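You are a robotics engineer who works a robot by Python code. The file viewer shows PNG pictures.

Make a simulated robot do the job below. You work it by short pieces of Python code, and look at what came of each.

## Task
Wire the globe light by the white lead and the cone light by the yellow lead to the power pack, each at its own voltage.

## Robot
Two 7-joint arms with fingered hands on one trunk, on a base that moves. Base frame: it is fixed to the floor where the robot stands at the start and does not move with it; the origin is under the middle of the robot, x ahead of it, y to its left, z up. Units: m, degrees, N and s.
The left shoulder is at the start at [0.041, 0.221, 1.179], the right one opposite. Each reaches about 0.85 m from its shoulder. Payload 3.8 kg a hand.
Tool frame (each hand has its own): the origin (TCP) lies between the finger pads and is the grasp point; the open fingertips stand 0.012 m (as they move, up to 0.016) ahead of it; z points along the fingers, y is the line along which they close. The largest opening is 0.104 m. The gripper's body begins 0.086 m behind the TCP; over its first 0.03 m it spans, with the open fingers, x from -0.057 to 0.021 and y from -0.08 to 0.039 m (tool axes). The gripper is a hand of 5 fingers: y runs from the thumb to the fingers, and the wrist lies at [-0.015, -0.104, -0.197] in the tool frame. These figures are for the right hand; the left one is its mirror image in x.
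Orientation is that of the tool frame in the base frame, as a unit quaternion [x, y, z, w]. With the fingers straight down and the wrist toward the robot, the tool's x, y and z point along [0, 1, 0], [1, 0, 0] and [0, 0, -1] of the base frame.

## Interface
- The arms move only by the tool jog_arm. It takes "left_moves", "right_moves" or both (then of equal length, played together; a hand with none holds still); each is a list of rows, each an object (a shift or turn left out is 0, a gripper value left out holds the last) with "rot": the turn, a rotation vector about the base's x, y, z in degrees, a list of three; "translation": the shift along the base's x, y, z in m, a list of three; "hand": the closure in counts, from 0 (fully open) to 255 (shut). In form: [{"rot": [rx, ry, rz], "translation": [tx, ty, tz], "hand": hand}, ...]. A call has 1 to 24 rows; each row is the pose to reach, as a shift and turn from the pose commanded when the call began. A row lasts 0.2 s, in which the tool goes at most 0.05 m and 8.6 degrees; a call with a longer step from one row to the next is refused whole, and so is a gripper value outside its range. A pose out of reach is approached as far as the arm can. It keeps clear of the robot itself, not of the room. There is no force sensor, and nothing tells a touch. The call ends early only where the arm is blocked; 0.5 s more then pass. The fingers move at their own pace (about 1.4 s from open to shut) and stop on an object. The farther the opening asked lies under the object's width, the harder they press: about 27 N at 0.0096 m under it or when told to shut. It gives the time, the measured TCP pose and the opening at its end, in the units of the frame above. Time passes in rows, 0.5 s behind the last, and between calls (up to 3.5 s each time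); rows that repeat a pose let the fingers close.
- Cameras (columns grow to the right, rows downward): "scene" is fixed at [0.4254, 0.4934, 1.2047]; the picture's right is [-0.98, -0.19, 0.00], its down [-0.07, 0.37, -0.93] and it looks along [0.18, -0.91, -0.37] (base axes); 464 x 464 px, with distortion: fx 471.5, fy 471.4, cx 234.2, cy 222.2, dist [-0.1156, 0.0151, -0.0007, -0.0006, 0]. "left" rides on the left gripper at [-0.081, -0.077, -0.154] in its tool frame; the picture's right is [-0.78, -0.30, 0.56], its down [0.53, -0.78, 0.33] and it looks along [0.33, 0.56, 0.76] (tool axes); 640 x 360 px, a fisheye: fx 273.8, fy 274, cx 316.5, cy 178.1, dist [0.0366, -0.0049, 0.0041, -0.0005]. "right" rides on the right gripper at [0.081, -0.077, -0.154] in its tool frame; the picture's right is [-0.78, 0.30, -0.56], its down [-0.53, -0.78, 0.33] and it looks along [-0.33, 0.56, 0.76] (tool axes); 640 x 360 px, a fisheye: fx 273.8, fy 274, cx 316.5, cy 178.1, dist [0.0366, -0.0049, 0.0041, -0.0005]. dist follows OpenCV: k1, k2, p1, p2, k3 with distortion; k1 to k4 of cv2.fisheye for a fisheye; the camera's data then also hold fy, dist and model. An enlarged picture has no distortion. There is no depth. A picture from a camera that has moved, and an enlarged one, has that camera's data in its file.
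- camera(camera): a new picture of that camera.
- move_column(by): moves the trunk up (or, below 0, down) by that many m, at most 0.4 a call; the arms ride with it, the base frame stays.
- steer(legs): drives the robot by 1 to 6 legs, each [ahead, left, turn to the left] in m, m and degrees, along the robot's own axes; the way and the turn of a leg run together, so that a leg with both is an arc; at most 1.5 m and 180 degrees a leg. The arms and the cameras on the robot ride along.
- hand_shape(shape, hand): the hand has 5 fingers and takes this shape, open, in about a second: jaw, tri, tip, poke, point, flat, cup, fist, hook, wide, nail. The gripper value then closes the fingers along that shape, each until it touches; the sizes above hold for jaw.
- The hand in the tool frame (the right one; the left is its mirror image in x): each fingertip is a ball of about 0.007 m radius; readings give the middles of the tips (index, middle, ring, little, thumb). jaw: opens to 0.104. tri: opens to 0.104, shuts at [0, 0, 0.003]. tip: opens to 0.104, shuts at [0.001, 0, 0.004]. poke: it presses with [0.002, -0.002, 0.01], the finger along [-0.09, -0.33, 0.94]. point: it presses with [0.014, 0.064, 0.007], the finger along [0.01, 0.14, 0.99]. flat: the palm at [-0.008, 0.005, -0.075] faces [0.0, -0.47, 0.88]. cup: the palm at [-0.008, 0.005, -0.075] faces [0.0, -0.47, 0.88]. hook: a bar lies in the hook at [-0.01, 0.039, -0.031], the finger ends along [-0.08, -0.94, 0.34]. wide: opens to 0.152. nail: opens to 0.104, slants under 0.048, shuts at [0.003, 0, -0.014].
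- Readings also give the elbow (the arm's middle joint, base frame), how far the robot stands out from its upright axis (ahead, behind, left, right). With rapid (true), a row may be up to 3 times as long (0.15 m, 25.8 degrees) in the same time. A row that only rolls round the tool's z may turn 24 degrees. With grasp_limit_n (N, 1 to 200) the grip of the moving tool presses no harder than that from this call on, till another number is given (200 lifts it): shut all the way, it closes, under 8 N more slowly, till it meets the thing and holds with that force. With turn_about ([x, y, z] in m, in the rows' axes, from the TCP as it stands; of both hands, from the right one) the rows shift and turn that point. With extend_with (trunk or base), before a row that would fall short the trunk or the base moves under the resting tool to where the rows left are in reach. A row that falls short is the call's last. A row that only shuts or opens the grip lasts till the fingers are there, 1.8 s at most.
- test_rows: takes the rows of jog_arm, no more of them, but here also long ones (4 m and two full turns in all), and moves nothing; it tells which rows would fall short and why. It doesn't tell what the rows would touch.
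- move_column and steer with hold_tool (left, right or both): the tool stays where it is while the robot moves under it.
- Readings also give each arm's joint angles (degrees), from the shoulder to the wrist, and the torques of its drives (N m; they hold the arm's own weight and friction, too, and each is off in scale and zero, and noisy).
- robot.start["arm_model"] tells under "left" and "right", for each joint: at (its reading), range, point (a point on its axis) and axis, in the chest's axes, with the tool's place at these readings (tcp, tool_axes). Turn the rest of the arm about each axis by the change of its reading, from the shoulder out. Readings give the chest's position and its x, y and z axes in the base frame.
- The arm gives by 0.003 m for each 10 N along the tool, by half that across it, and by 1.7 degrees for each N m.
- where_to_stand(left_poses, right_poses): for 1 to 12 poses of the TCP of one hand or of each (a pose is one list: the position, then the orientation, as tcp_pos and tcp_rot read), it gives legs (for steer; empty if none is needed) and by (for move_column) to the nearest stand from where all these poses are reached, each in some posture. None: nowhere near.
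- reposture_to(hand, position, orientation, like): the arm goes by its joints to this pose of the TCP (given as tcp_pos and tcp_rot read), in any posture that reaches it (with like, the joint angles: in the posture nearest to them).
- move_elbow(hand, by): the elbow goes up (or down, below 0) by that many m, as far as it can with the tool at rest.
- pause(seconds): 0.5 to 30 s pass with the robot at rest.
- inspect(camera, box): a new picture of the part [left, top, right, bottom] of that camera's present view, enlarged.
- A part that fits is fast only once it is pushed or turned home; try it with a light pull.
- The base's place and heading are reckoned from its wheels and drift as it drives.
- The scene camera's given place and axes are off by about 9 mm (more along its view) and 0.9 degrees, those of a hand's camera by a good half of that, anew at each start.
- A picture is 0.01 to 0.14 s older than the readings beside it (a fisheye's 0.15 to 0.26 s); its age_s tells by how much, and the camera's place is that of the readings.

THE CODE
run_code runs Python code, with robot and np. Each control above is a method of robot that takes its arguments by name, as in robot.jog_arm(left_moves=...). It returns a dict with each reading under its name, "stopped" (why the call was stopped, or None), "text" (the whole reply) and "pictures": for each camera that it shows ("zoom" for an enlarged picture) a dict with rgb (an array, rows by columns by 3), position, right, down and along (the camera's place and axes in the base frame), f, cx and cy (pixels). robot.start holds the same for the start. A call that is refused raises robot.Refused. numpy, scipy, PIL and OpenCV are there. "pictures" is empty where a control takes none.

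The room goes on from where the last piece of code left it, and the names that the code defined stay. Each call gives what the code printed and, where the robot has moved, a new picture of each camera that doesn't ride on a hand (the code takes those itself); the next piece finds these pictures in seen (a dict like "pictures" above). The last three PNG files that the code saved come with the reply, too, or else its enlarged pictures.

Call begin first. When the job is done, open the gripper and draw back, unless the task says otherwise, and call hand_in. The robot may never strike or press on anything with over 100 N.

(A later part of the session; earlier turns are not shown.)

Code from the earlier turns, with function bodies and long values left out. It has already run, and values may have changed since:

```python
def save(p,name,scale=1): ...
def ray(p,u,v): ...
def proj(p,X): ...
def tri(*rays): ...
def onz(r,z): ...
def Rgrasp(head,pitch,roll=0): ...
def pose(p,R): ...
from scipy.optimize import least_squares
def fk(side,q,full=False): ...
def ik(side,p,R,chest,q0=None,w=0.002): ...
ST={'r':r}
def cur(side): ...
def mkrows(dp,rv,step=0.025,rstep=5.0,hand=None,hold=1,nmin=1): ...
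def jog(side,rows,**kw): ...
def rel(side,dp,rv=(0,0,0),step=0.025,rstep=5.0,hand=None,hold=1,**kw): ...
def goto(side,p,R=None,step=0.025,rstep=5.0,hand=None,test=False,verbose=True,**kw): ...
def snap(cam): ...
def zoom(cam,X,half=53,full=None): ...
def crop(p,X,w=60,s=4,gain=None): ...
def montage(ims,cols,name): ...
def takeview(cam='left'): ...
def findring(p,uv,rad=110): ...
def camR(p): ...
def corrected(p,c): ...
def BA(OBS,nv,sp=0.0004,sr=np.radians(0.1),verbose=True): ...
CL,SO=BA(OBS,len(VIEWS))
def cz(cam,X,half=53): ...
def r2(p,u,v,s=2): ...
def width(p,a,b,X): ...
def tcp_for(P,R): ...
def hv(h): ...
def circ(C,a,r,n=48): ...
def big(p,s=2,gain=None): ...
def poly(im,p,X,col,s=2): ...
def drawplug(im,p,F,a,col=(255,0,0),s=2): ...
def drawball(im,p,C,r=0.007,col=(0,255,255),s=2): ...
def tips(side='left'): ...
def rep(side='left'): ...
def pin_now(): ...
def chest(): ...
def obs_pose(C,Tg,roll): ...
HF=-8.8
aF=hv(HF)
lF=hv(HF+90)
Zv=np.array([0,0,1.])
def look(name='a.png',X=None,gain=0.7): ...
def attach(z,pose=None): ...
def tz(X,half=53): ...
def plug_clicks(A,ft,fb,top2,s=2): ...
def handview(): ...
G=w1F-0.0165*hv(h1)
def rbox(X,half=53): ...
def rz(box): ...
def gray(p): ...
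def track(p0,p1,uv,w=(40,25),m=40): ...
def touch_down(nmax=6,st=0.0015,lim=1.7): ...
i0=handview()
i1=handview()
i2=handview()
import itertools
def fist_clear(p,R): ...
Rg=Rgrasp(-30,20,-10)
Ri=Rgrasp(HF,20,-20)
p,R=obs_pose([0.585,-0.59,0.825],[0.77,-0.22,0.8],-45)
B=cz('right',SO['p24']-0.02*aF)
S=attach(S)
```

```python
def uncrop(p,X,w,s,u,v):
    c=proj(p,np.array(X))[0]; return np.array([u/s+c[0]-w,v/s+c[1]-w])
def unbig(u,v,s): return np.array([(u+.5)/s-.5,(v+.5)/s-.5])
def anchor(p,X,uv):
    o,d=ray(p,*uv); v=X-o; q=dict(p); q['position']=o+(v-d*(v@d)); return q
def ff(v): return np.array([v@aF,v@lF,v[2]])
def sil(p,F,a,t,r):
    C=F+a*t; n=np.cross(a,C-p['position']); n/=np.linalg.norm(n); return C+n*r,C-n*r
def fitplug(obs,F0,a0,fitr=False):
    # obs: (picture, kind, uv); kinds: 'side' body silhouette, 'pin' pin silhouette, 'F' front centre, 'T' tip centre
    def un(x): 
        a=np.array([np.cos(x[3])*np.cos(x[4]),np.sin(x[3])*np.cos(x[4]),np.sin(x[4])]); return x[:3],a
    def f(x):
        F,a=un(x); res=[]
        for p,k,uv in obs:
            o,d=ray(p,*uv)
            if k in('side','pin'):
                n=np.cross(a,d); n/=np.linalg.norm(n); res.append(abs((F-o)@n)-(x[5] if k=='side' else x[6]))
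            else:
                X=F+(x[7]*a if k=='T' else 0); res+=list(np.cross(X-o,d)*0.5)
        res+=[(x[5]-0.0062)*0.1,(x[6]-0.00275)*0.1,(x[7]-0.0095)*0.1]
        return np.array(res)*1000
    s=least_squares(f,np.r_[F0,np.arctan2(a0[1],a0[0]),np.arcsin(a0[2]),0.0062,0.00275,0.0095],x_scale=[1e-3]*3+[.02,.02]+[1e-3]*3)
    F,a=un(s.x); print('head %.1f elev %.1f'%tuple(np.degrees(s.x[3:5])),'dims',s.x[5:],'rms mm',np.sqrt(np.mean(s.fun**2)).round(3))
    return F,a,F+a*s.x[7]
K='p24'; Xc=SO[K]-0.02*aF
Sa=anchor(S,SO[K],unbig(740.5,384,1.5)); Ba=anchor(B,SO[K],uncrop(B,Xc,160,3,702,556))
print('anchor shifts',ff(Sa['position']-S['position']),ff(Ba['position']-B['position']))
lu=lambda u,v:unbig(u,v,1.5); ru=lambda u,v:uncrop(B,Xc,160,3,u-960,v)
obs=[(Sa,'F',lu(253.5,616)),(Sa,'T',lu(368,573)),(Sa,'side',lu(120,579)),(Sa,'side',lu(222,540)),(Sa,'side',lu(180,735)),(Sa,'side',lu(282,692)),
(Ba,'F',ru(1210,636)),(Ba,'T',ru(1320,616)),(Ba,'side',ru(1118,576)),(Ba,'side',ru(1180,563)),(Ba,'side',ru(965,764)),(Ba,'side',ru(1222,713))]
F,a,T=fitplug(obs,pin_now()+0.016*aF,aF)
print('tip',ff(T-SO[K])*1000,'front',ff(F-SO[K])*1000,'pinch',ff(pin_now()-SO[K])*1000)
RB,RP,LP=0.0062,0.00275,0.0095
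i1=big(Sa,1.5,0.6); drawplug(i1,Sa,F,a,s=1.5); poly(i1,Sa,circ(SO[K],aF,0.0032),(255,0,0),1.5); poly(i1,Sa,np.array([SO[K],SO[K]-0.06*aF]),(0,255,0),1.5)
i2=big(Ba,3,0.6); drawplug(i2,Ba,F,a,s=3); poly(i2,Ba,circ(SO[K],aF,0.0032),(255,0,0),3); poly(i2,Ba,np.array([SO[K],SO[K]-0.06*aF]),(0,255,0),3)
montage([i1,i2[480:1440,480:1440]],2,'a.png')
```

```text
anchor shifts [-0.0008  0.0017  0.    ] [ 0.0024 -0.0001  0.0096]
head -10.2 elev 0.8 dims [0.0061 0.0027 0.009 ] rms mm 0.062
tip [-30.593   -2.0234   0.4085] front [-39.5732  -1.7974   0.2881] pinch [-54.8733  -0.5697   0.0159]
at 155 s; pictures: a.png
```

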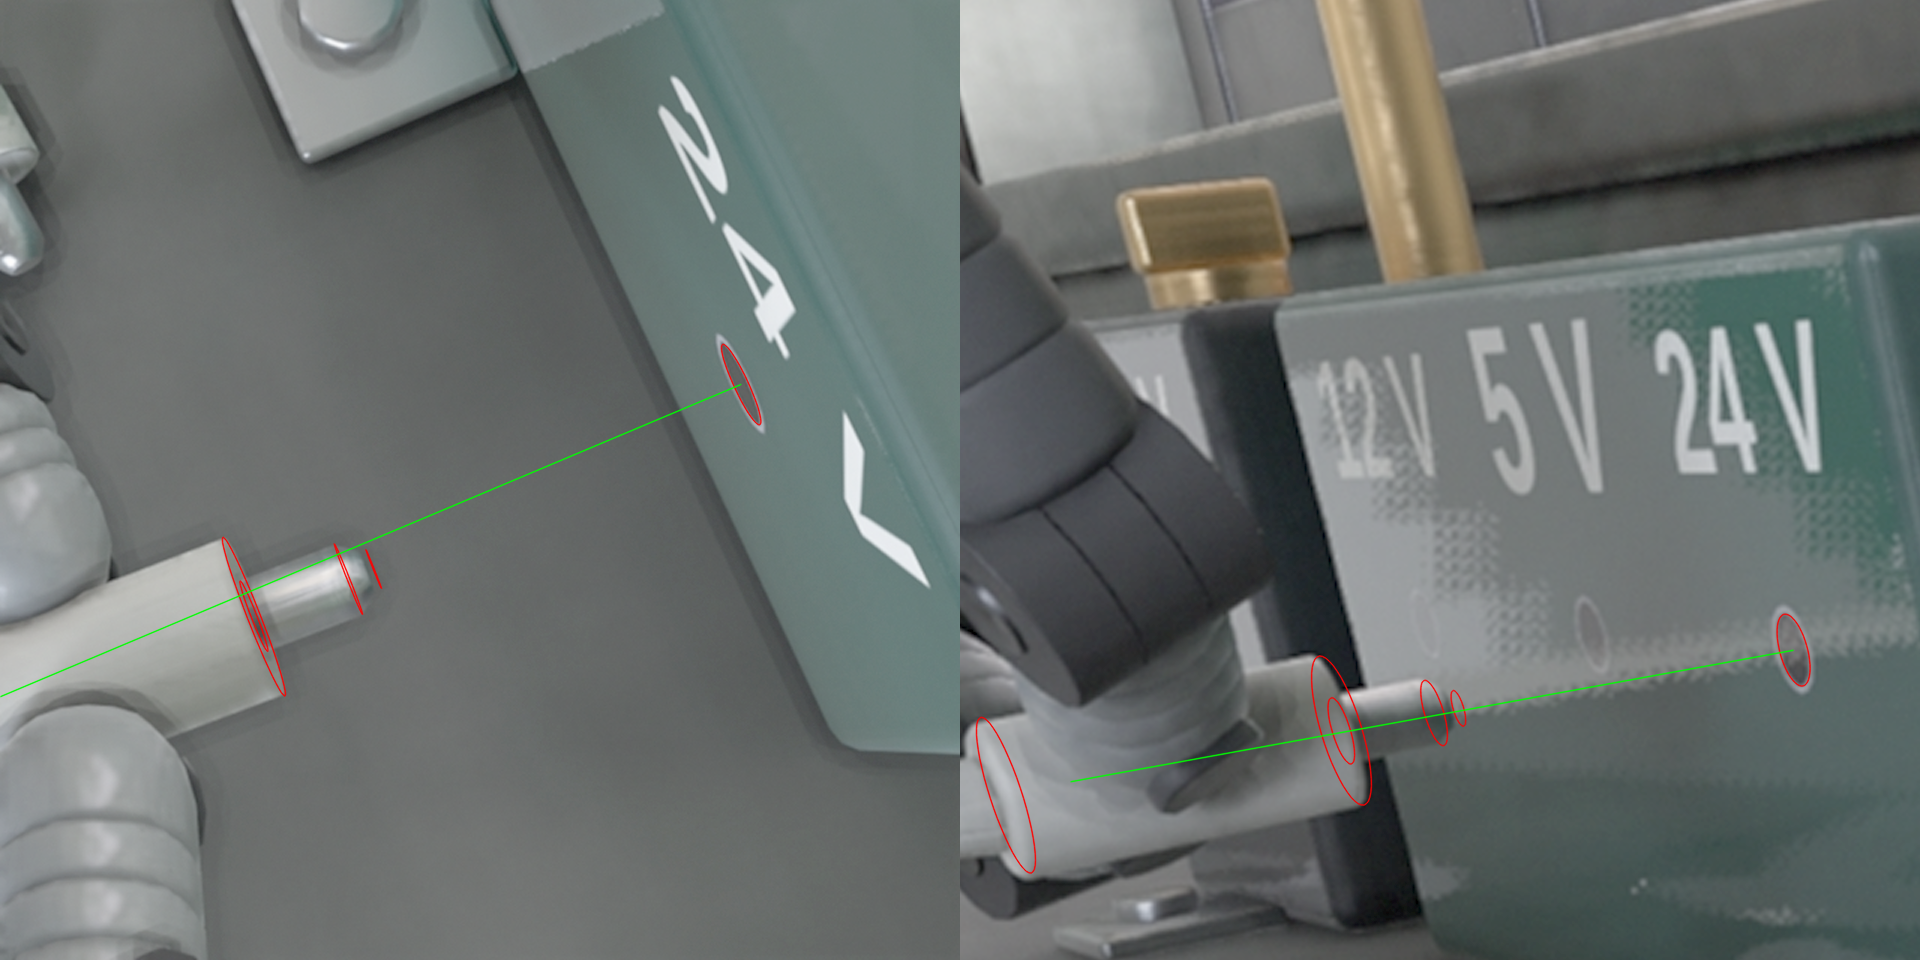

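```python
RB,RP,LP=0.0061,0.0027,0.009
p,R=cur('left'); PL={'F':R.inv().apply(F-p),'a':R.inv().apply(a)}
# tool-frame plug as the left camera sees it (undo the anchor shift)
PL['F']=R.inv().apply(F-(Sa['position']-S['position'])-p); print(PL)
def plug_now():
    p,R=cur('left'); F=p+R.apply(PL['F']); a=R.apply(PL['a']); return F,a,F+LP*a
def mv(fwd=0,left=0,up=0,yaw=0,elev=0,step=0.003,**kw):
    d=(fwd*aF+left*lF+up*Zv)/1000; rv=yaw*Zv-elev*lF
    if yaw or elev: kw['turn_about']=[float(v) for v in plug_now()[2]-cur('left')[0]]
    return rel('left',d,rv,step=step,rstep=2,**kw)
RBOX={}; RREF={}
def setref(K,Bref):
    # Bref: anchored right picture; keeps its pose for later pictures
    RREF[K]=Bref; RBOX[K]=rbox(SO[K]-0.012*aF)
def views(K,name='a.png',lab=True,gain=0.6):
    Lz=attach(robot.inspect(camera='left',box=[285,170,391,276])['pictures']['zoom'])
    Bz=dict(rz(RBOX[K]))
    for k in('position','right','down','along'): Bz[k]=RREF[K][k]
    i1=big(Lz,1.5,gain); Xc=SO[K]-0.012*aF
    Bc=dict(Bz); c=proj(Bz,Xc)[0]; s=5; w=96
    Bc['rgb']=crop(Bz,Xc,w,s,gain); Bc['f']=Bz['f']*s; Bc['cx']=(Bz['cx']-c[0]+w)*s; Bc['cy']=(Bz['cy']-c[1]+w)*s
    i2=Bc['rgb'].copy()
    if lab:
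        F,a,T=plug_now()
        poly(i1,Lz,np.array([T+0.0005*a,T+0.02*aF]),(0,255,0),1.5)
        poly(i2,Bc,circ(SO[K],aF,0.0045),(255,0,0),1); poly(i2,Bc,np.array([SO[K],SO[K]-0.04*aF]),(0,255,0),1)
    montage([i1,i2],2,name); return Lz,Bc
setref(K,Ba)
mv(21.5,2.0,-0.4,yaw=1.4,elev=-0.8); rep(); print(ff(plug_now()[2]-SO[K])*1000)
Lz,Bc=views(K)
```

```text
{'F': array([-0.0174, -0.0037, -0.0078]), 'a': array([-0.9411, -0.0196,  0.3376])}
[ 0.745  -0.2667  0.7879] gap 0.0069 [[-0.0036, 0.0094, -0.0142], [-0.003, -0.0129, -0.0152]] tq [14.63, 1.93, 5.0, 4.41, -0.45, 0.2, -0.08]
[-7.8483 -1.4416 -0.1692]
at 157 s; pictures: scene, a.png
```

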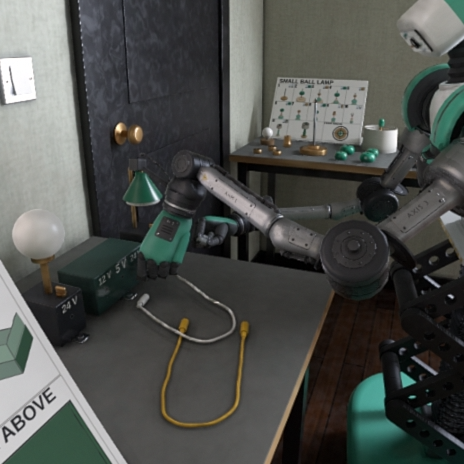

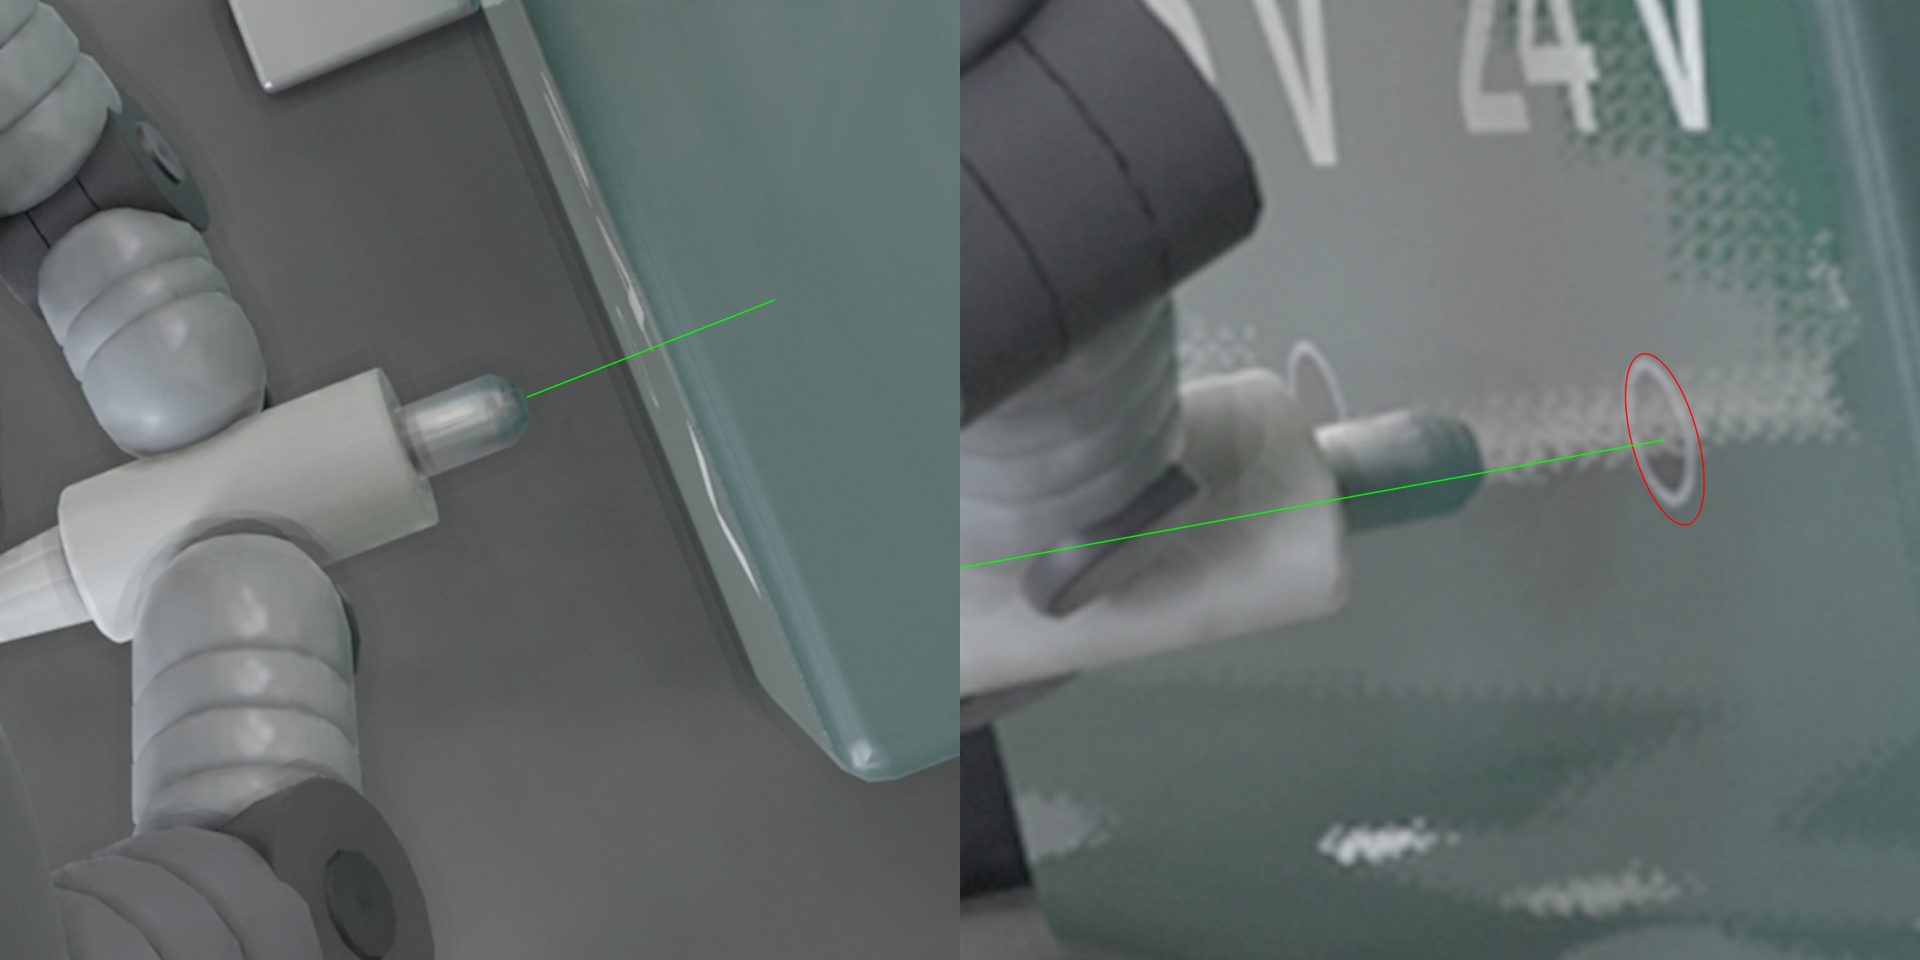

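```python
mv(12,0,-0.4,step=0.002); rep(); print(ff(plug_now()[2]-SO[K])*1000)
Lz,Bc=views(K,lab=False)
```

```text
[ 0.7556 -0.268   0.7891] gap 0.0069 [[-0.0036, 0.0094, -0.0142], [-0.0019, -0.013, -0.0154]] tq [15.41, 1.6, 5.07, 4.94, -0.55, 0.63, 0.03]
[ 2.932  -1.0573  0.8493]
at 158 s; pictures: scene, a.png
```

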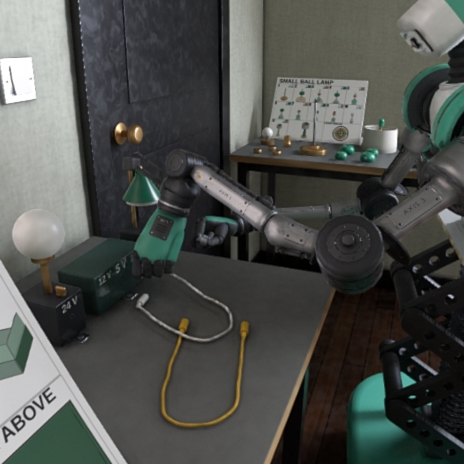

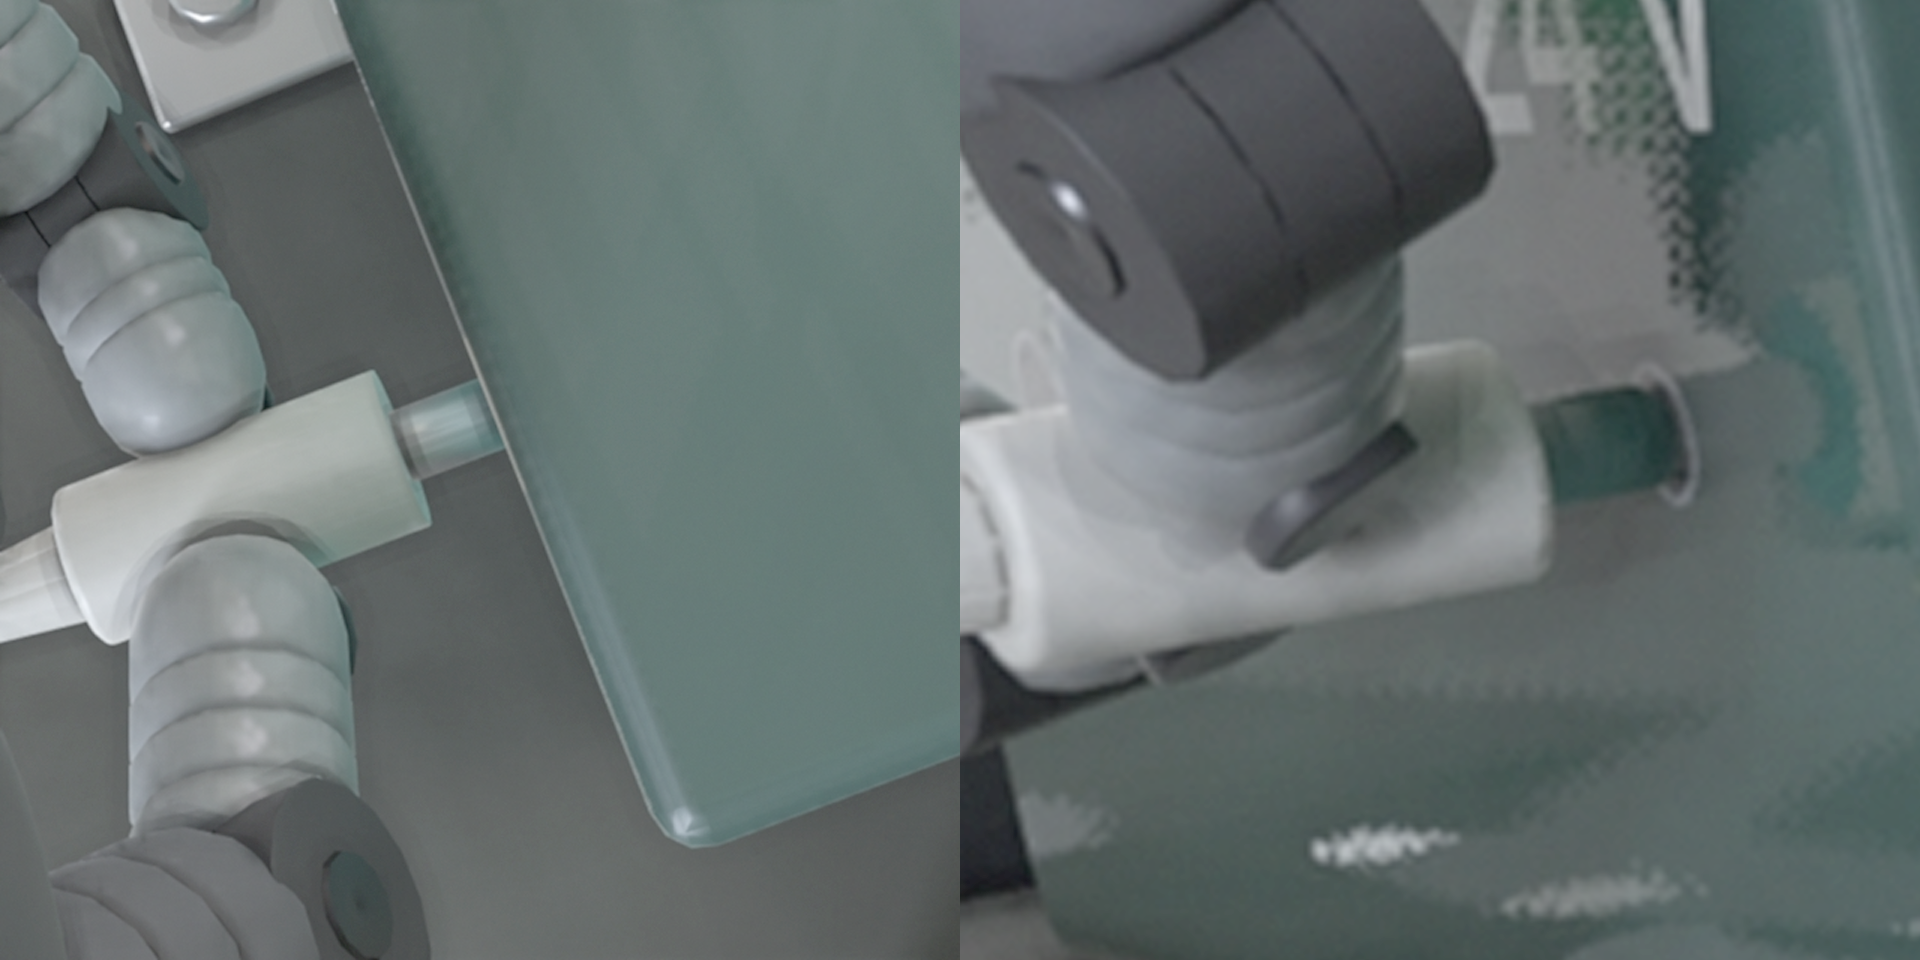

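```python
jog('left',[{'hand':255}]*2,grasp_limit_n=8); rep()
mv(3,0,0,step=0.001); rep(); print(ff(plug_now()[2]-SO[K])*1000)
Lz,Bc=views(K,lab=False)
```

```text
[ 0.7558 -0.2682  0.7892] gap 0.0055 [[-0.0043, 0.0093, -0.0124], [-0.0035, -0.0138, -0.015]] tq [15.63, 1.63, 5.22, 4.66, -0.45, 0.59, 0.0]
[ 0.7573 -0.2676  0.7888] gap 0.005 [[-0.0038, 0.0074, -0.0129], [-0.0023, -0.013, -0.0155]] tq [16.21, 1.16, 5.34, 4.72, -0.63, 1.14, 0.08]
[ 4.5508 -0.402   0.5493]
at 160 s; pictures: scene, a.png
```

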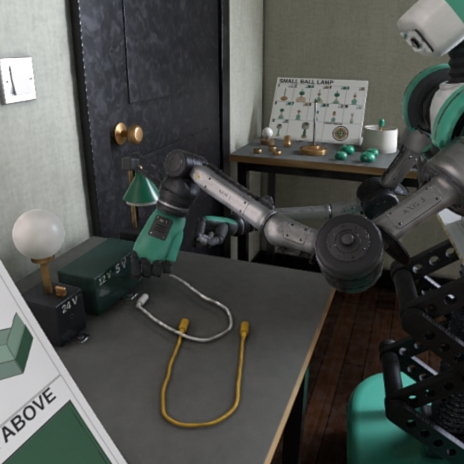

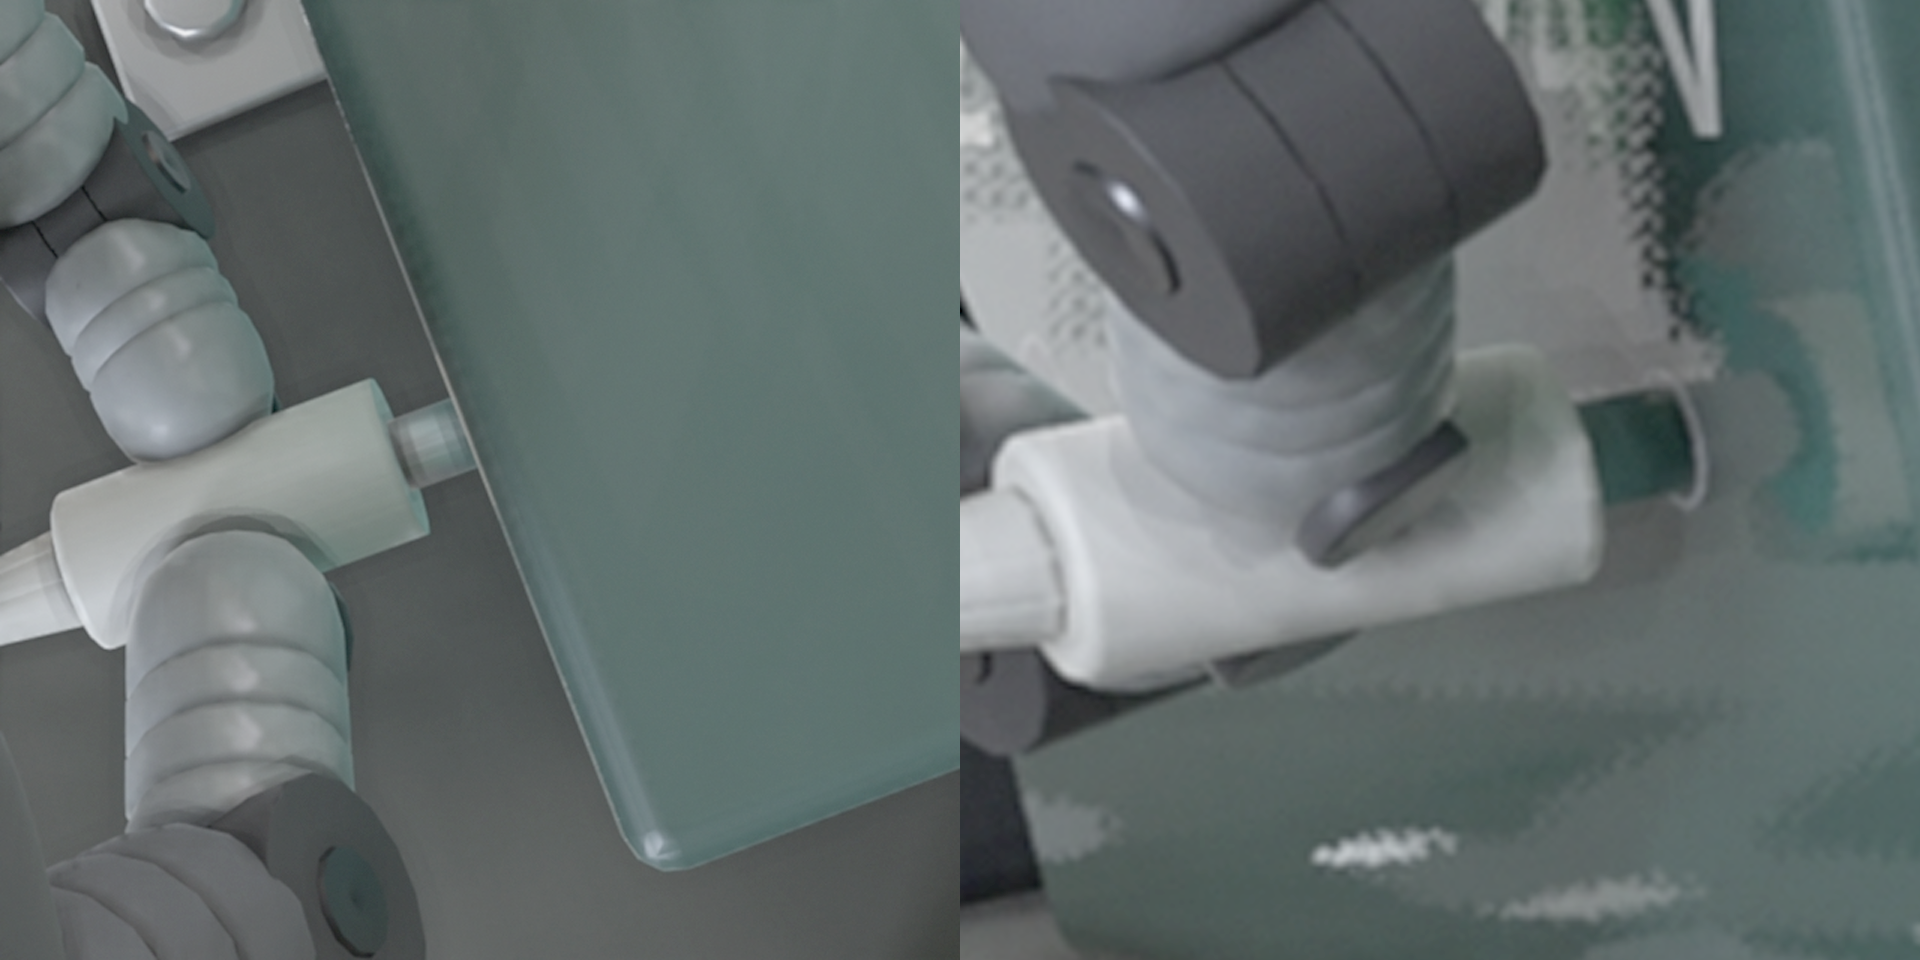

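```python
mv(3.5,0,0,step=0.001); rep(); print(ff(plug_now()[2]-SO[K])*1000)
Lz,Bc=views(K,'a.png',lab=False)
mv(3,0,0,step=0.001); rep(); print(ff(plug_now()[2]-SO[K])*1000)
Lz,Bc=views(K,'b.png',lab=False)
```

```text
[ 0.7609 -0.2688  0.789 ] gap 0.0047 [[-0.0031, 0.0071, -0.0131], [-0.0006, -0.013, -0.0148]] tq [16.91, 0.59, 5.38, 4.61, -0.83, 1.4, 0.16]
[ 8.292  -1.0371  0.7493]
[ 0.7638 -0.2694  0.7886] gap 0.0047 [[-0.0031, 0.0071, -0.0131], [-0.0019, -0.014, -0.0151]] tq [17.02, 1.2, 5.66, 4.51, -0.86, 1.4, 0.13]
[11.2497 -1.1864  0.3493]
at 162 s; pictures: scene, a.png, b.png
```

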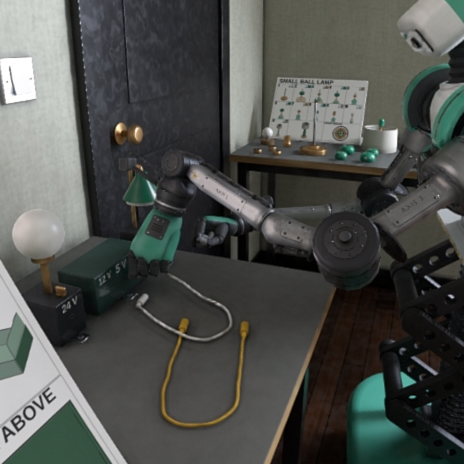

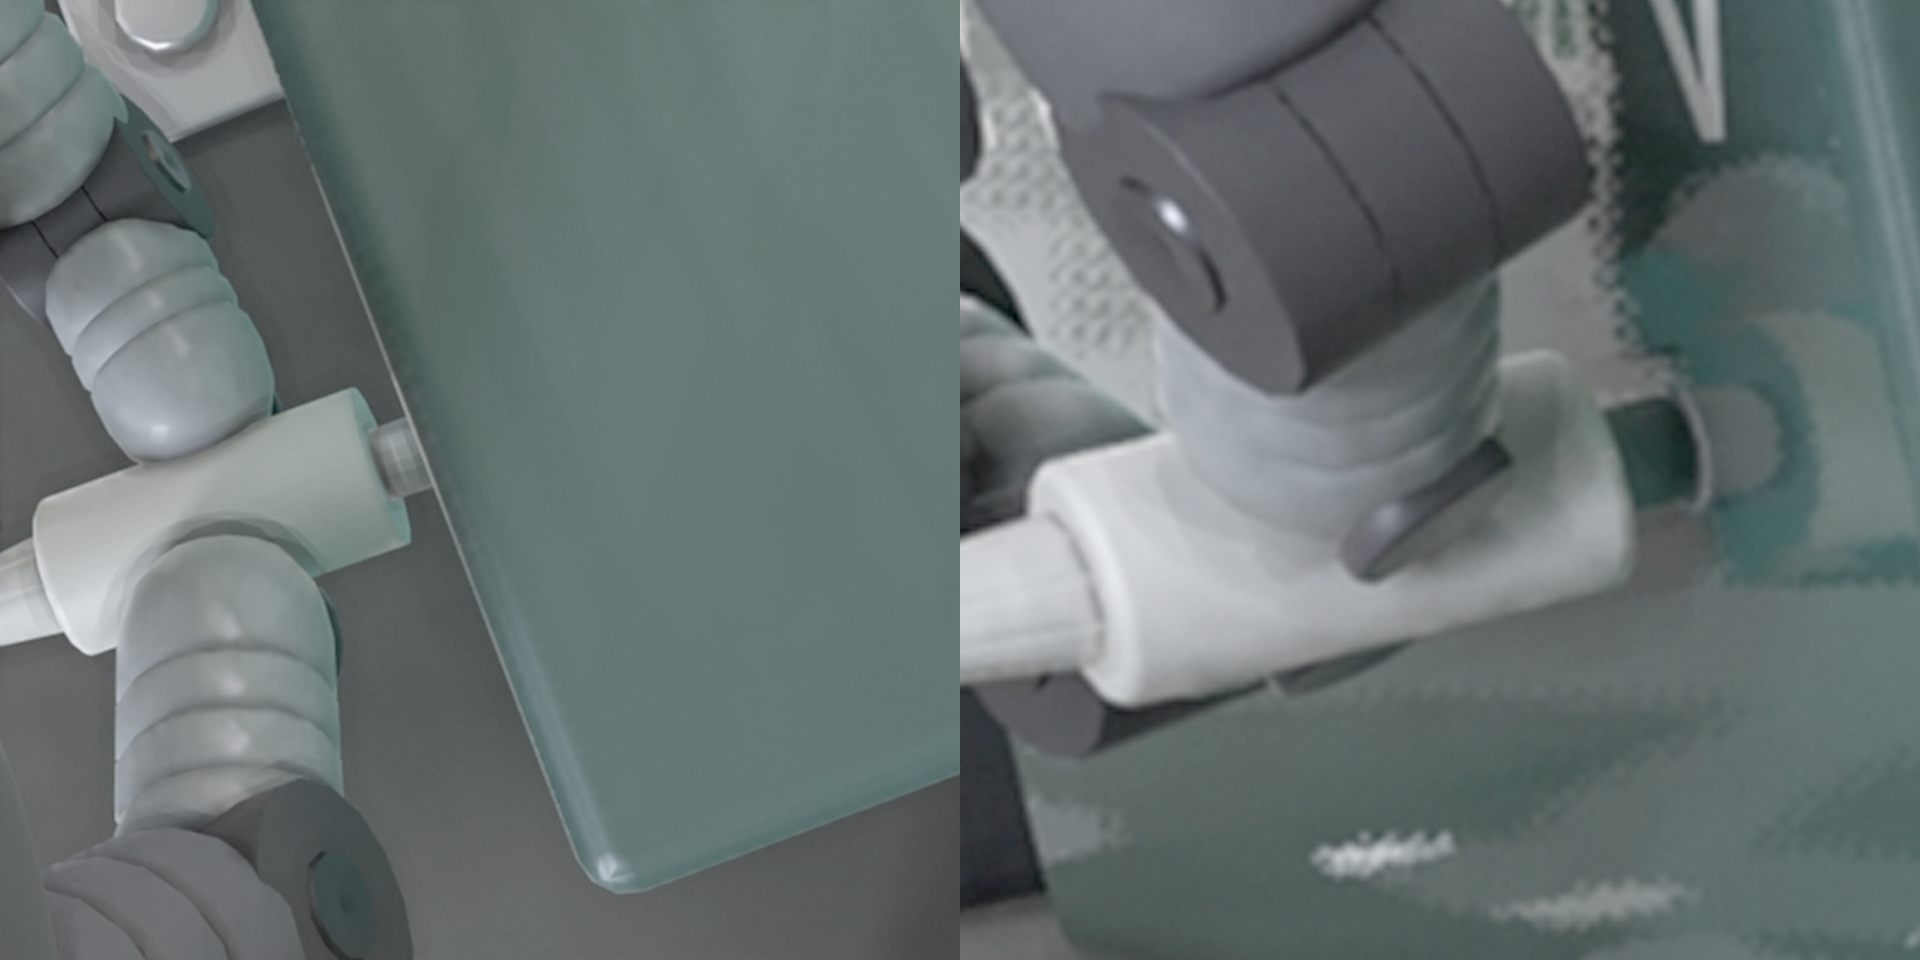

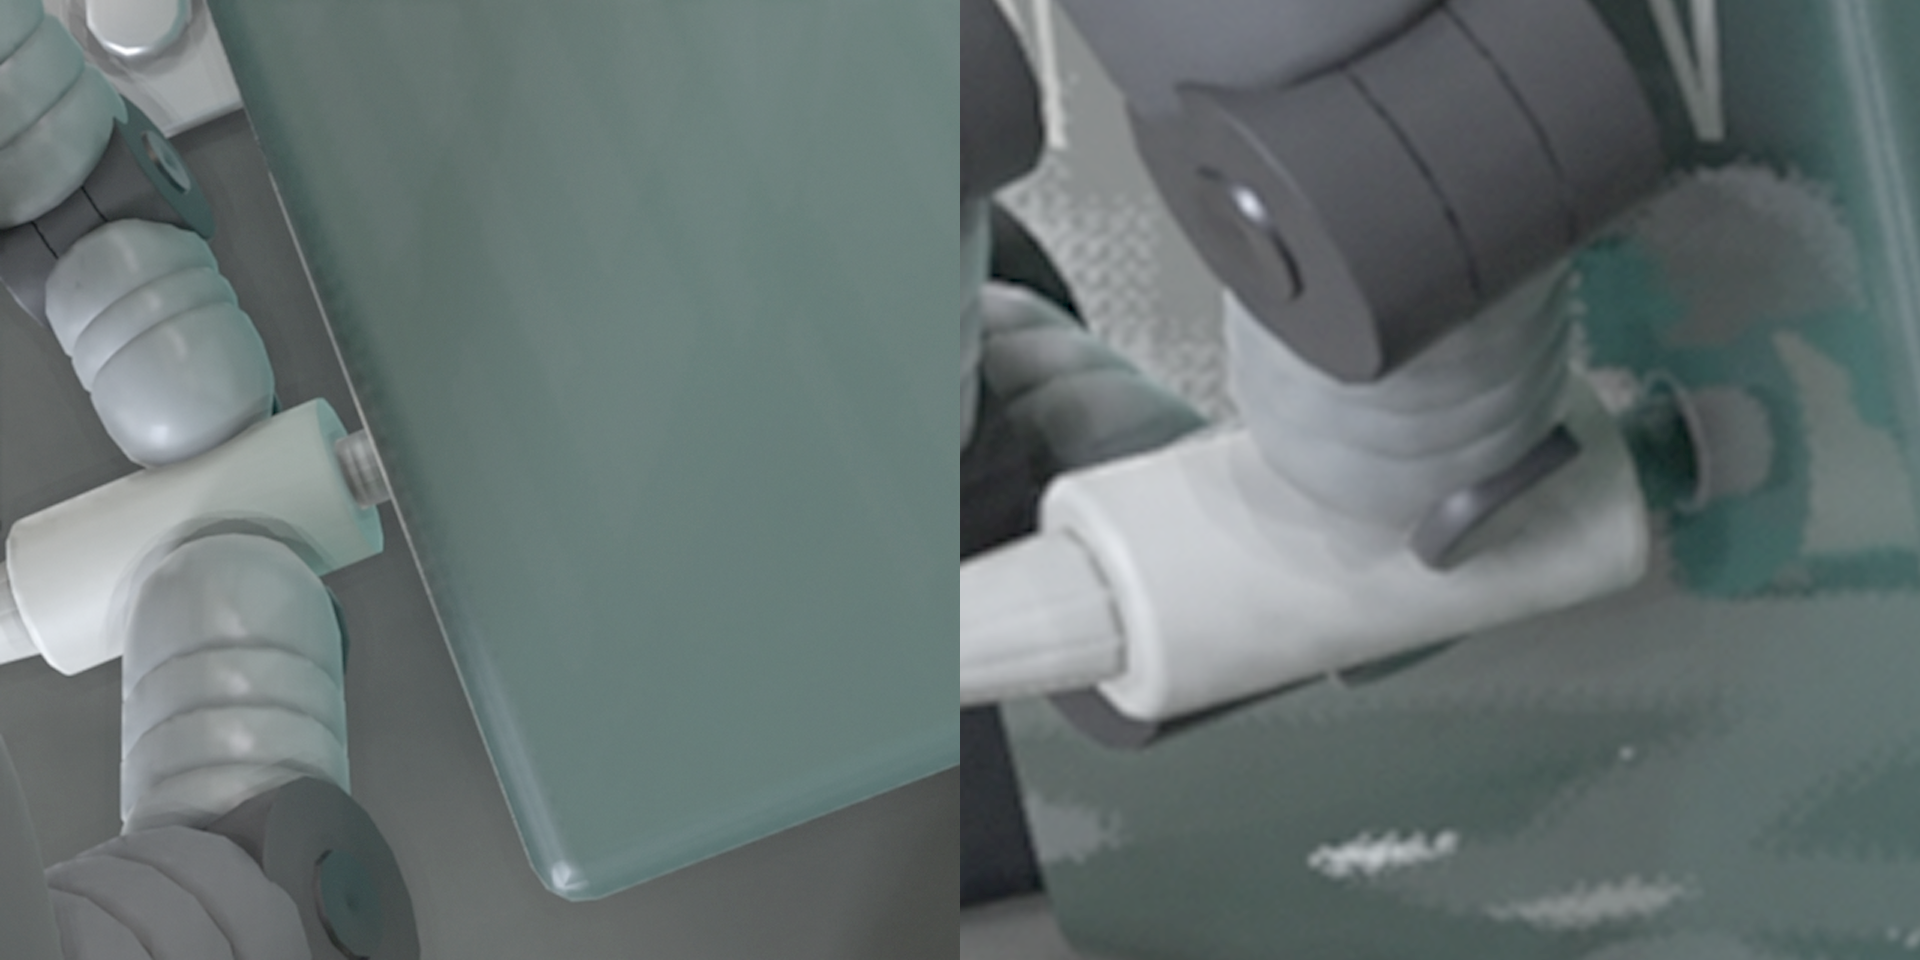

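```python
jog('left',[{'hand':255}]*2,grasp_limit_n=5)
mv(-3,0,-0.7,step=0.001); rep()
Lz,Bc=views(K,'a.png',lab=False)
```

```text
[ 0.7638 -0.269   0.7884] gap 0.0052 [[-0.0037, 0.0075, -0.0129], [-0.003, -0.0128, -0.0147]] tq [14.98, 1.04, 4.32, 3.84, -0.27, 0.12, -0.07]
at 164 s; pictures: scene, a.png
```

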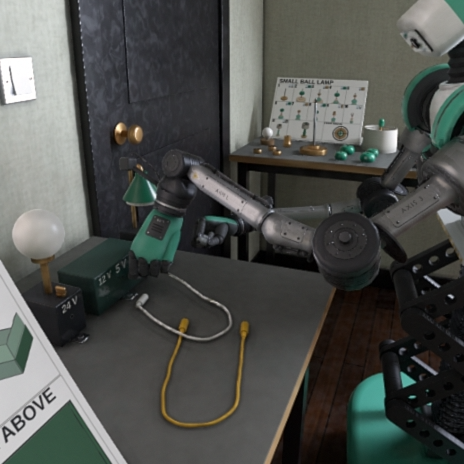

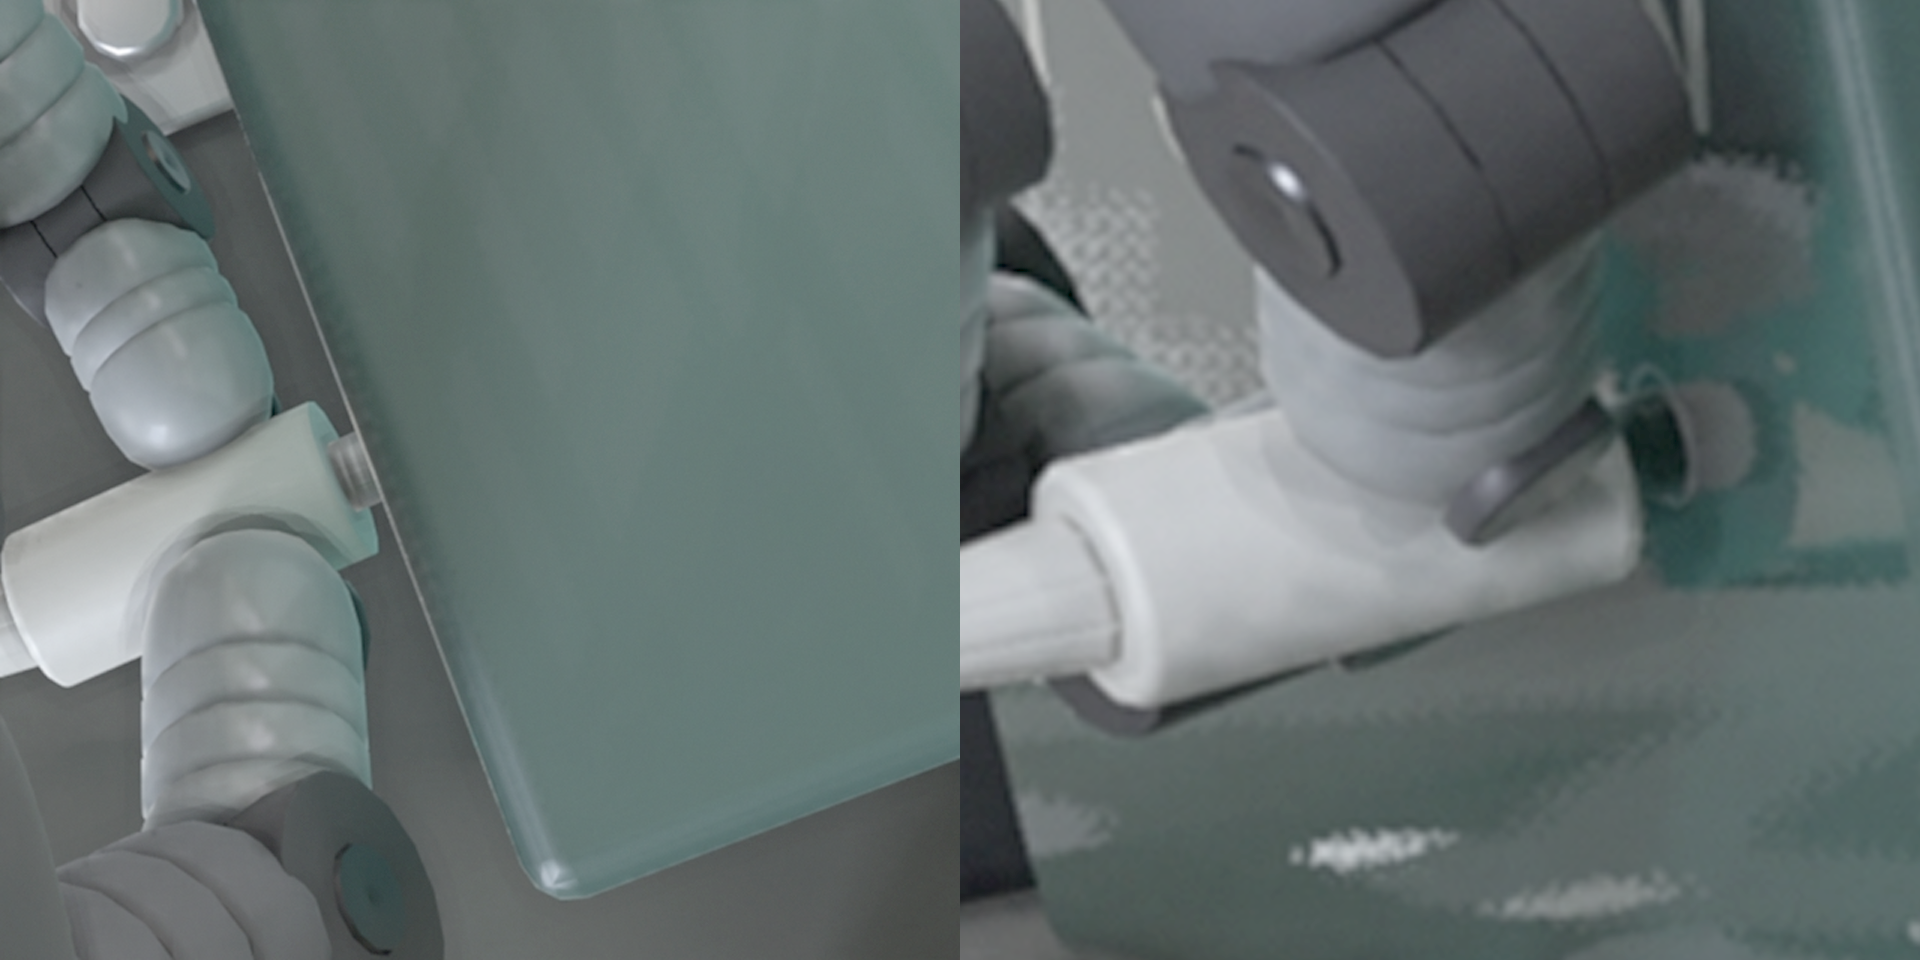

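```python
jog('left',[{'hand':212}]); rep()
Lz,Bc=views(K,'a.png',lab=False)
```

```text
[ 0.764  -0.2694  0.7882] gap 0.0182 [[-0.0038, 0.0164, -0.0132], [-0.0028, -0.0172, -0.0152]] tq [15.23, 1.9, 4.8, 4.51, -0.41, 0.15, -0.05]
at 166 s; pictures: scene, a.png
```

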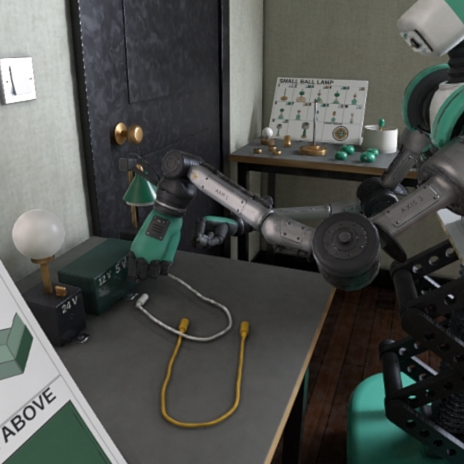

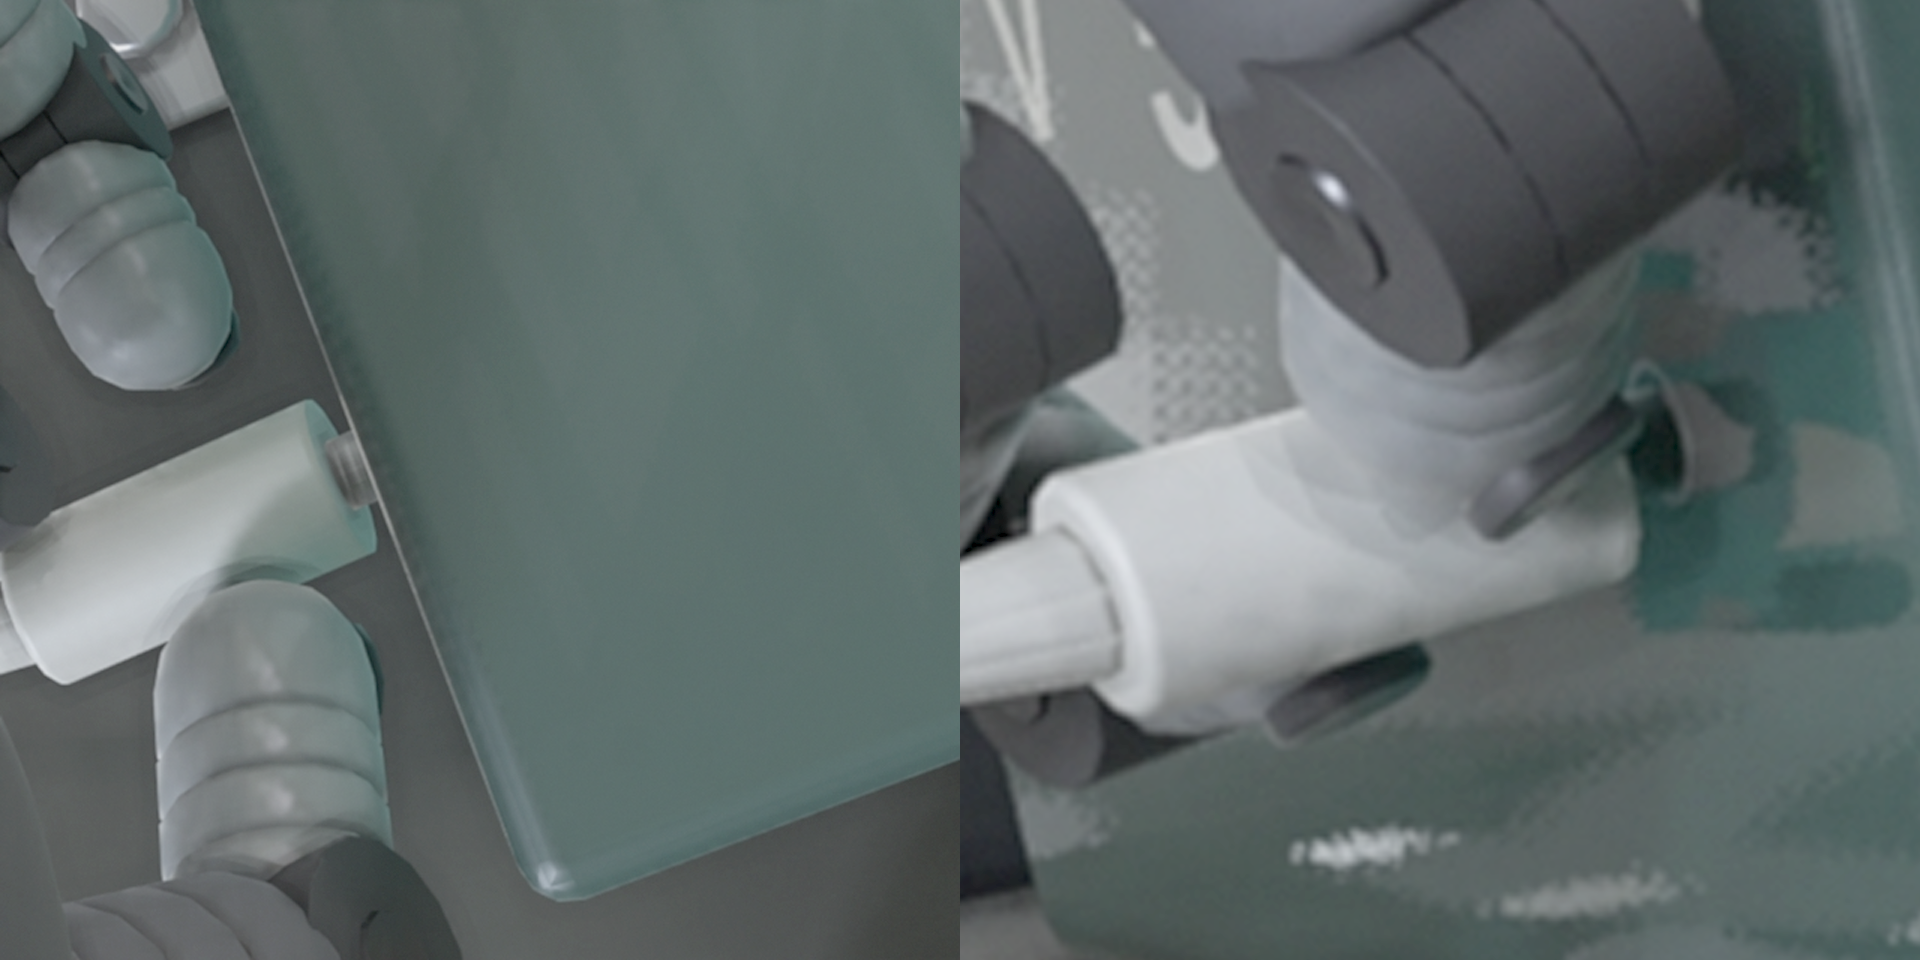

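```python
lu=lambda u,v:unbig(u,v,1.5); ru=lambda u,v:np.array([u-960,v])
obs=[(Lz,'F',lu(342,476)),(Lz,'side',lu(55,512)),(Lz,'side',lu(303,402)),(Lz,'side',lu(72,682)),(Lz,'side',lu(370,553)),
(Bc,'side',ru(1060,471)),(Bc,'side',ru(1300,410)),(Bc,'side',ru(1165,702)),(Bc,'side',ru(1620,579))]
F,a,T=fitplug(obs,SO[K]-0.003*aF,aF); print(ff(F-SO[K])*1000,ff(pin_now()-SO[K])*1000, ff(F-0.032*a-pin_now())*1000)
mv(-23,0,-4.5,step=0.003); rep()
def views2(K,name='a.png',gain=0.6,back=0.025):
    Lz=handview(); Bz=dict(rz(RBOX[K]))
    for k in('position','right','down','along'): Bz[k]=RREF[K][k]
    montage([big(Lz,1.5,gain),crop(Bz,SO[K]-back*aF,120,4,gain)],2,name)
views2(K)
```

```text
head -6.9 elev 3.8 dims [0.006  0.0027 0.0095] rms mm 0.023
[-2.9952 -1.5159 -0.2525] [-13.7152   1.4071  -0.0916] [-21.191   -3.9892  -2.2927]
[ 0.7405 -0.2671  0.7833] gap 0.0183 [[-0.0038, 0.0164, -0.0132], [-0.0028, -0.0172, -0.0152]] tq [14.04, 2.22, 4.99, 4.56, -0.41, 0.09, -0.02]
at 168 s; pictures: scene, a.png
```

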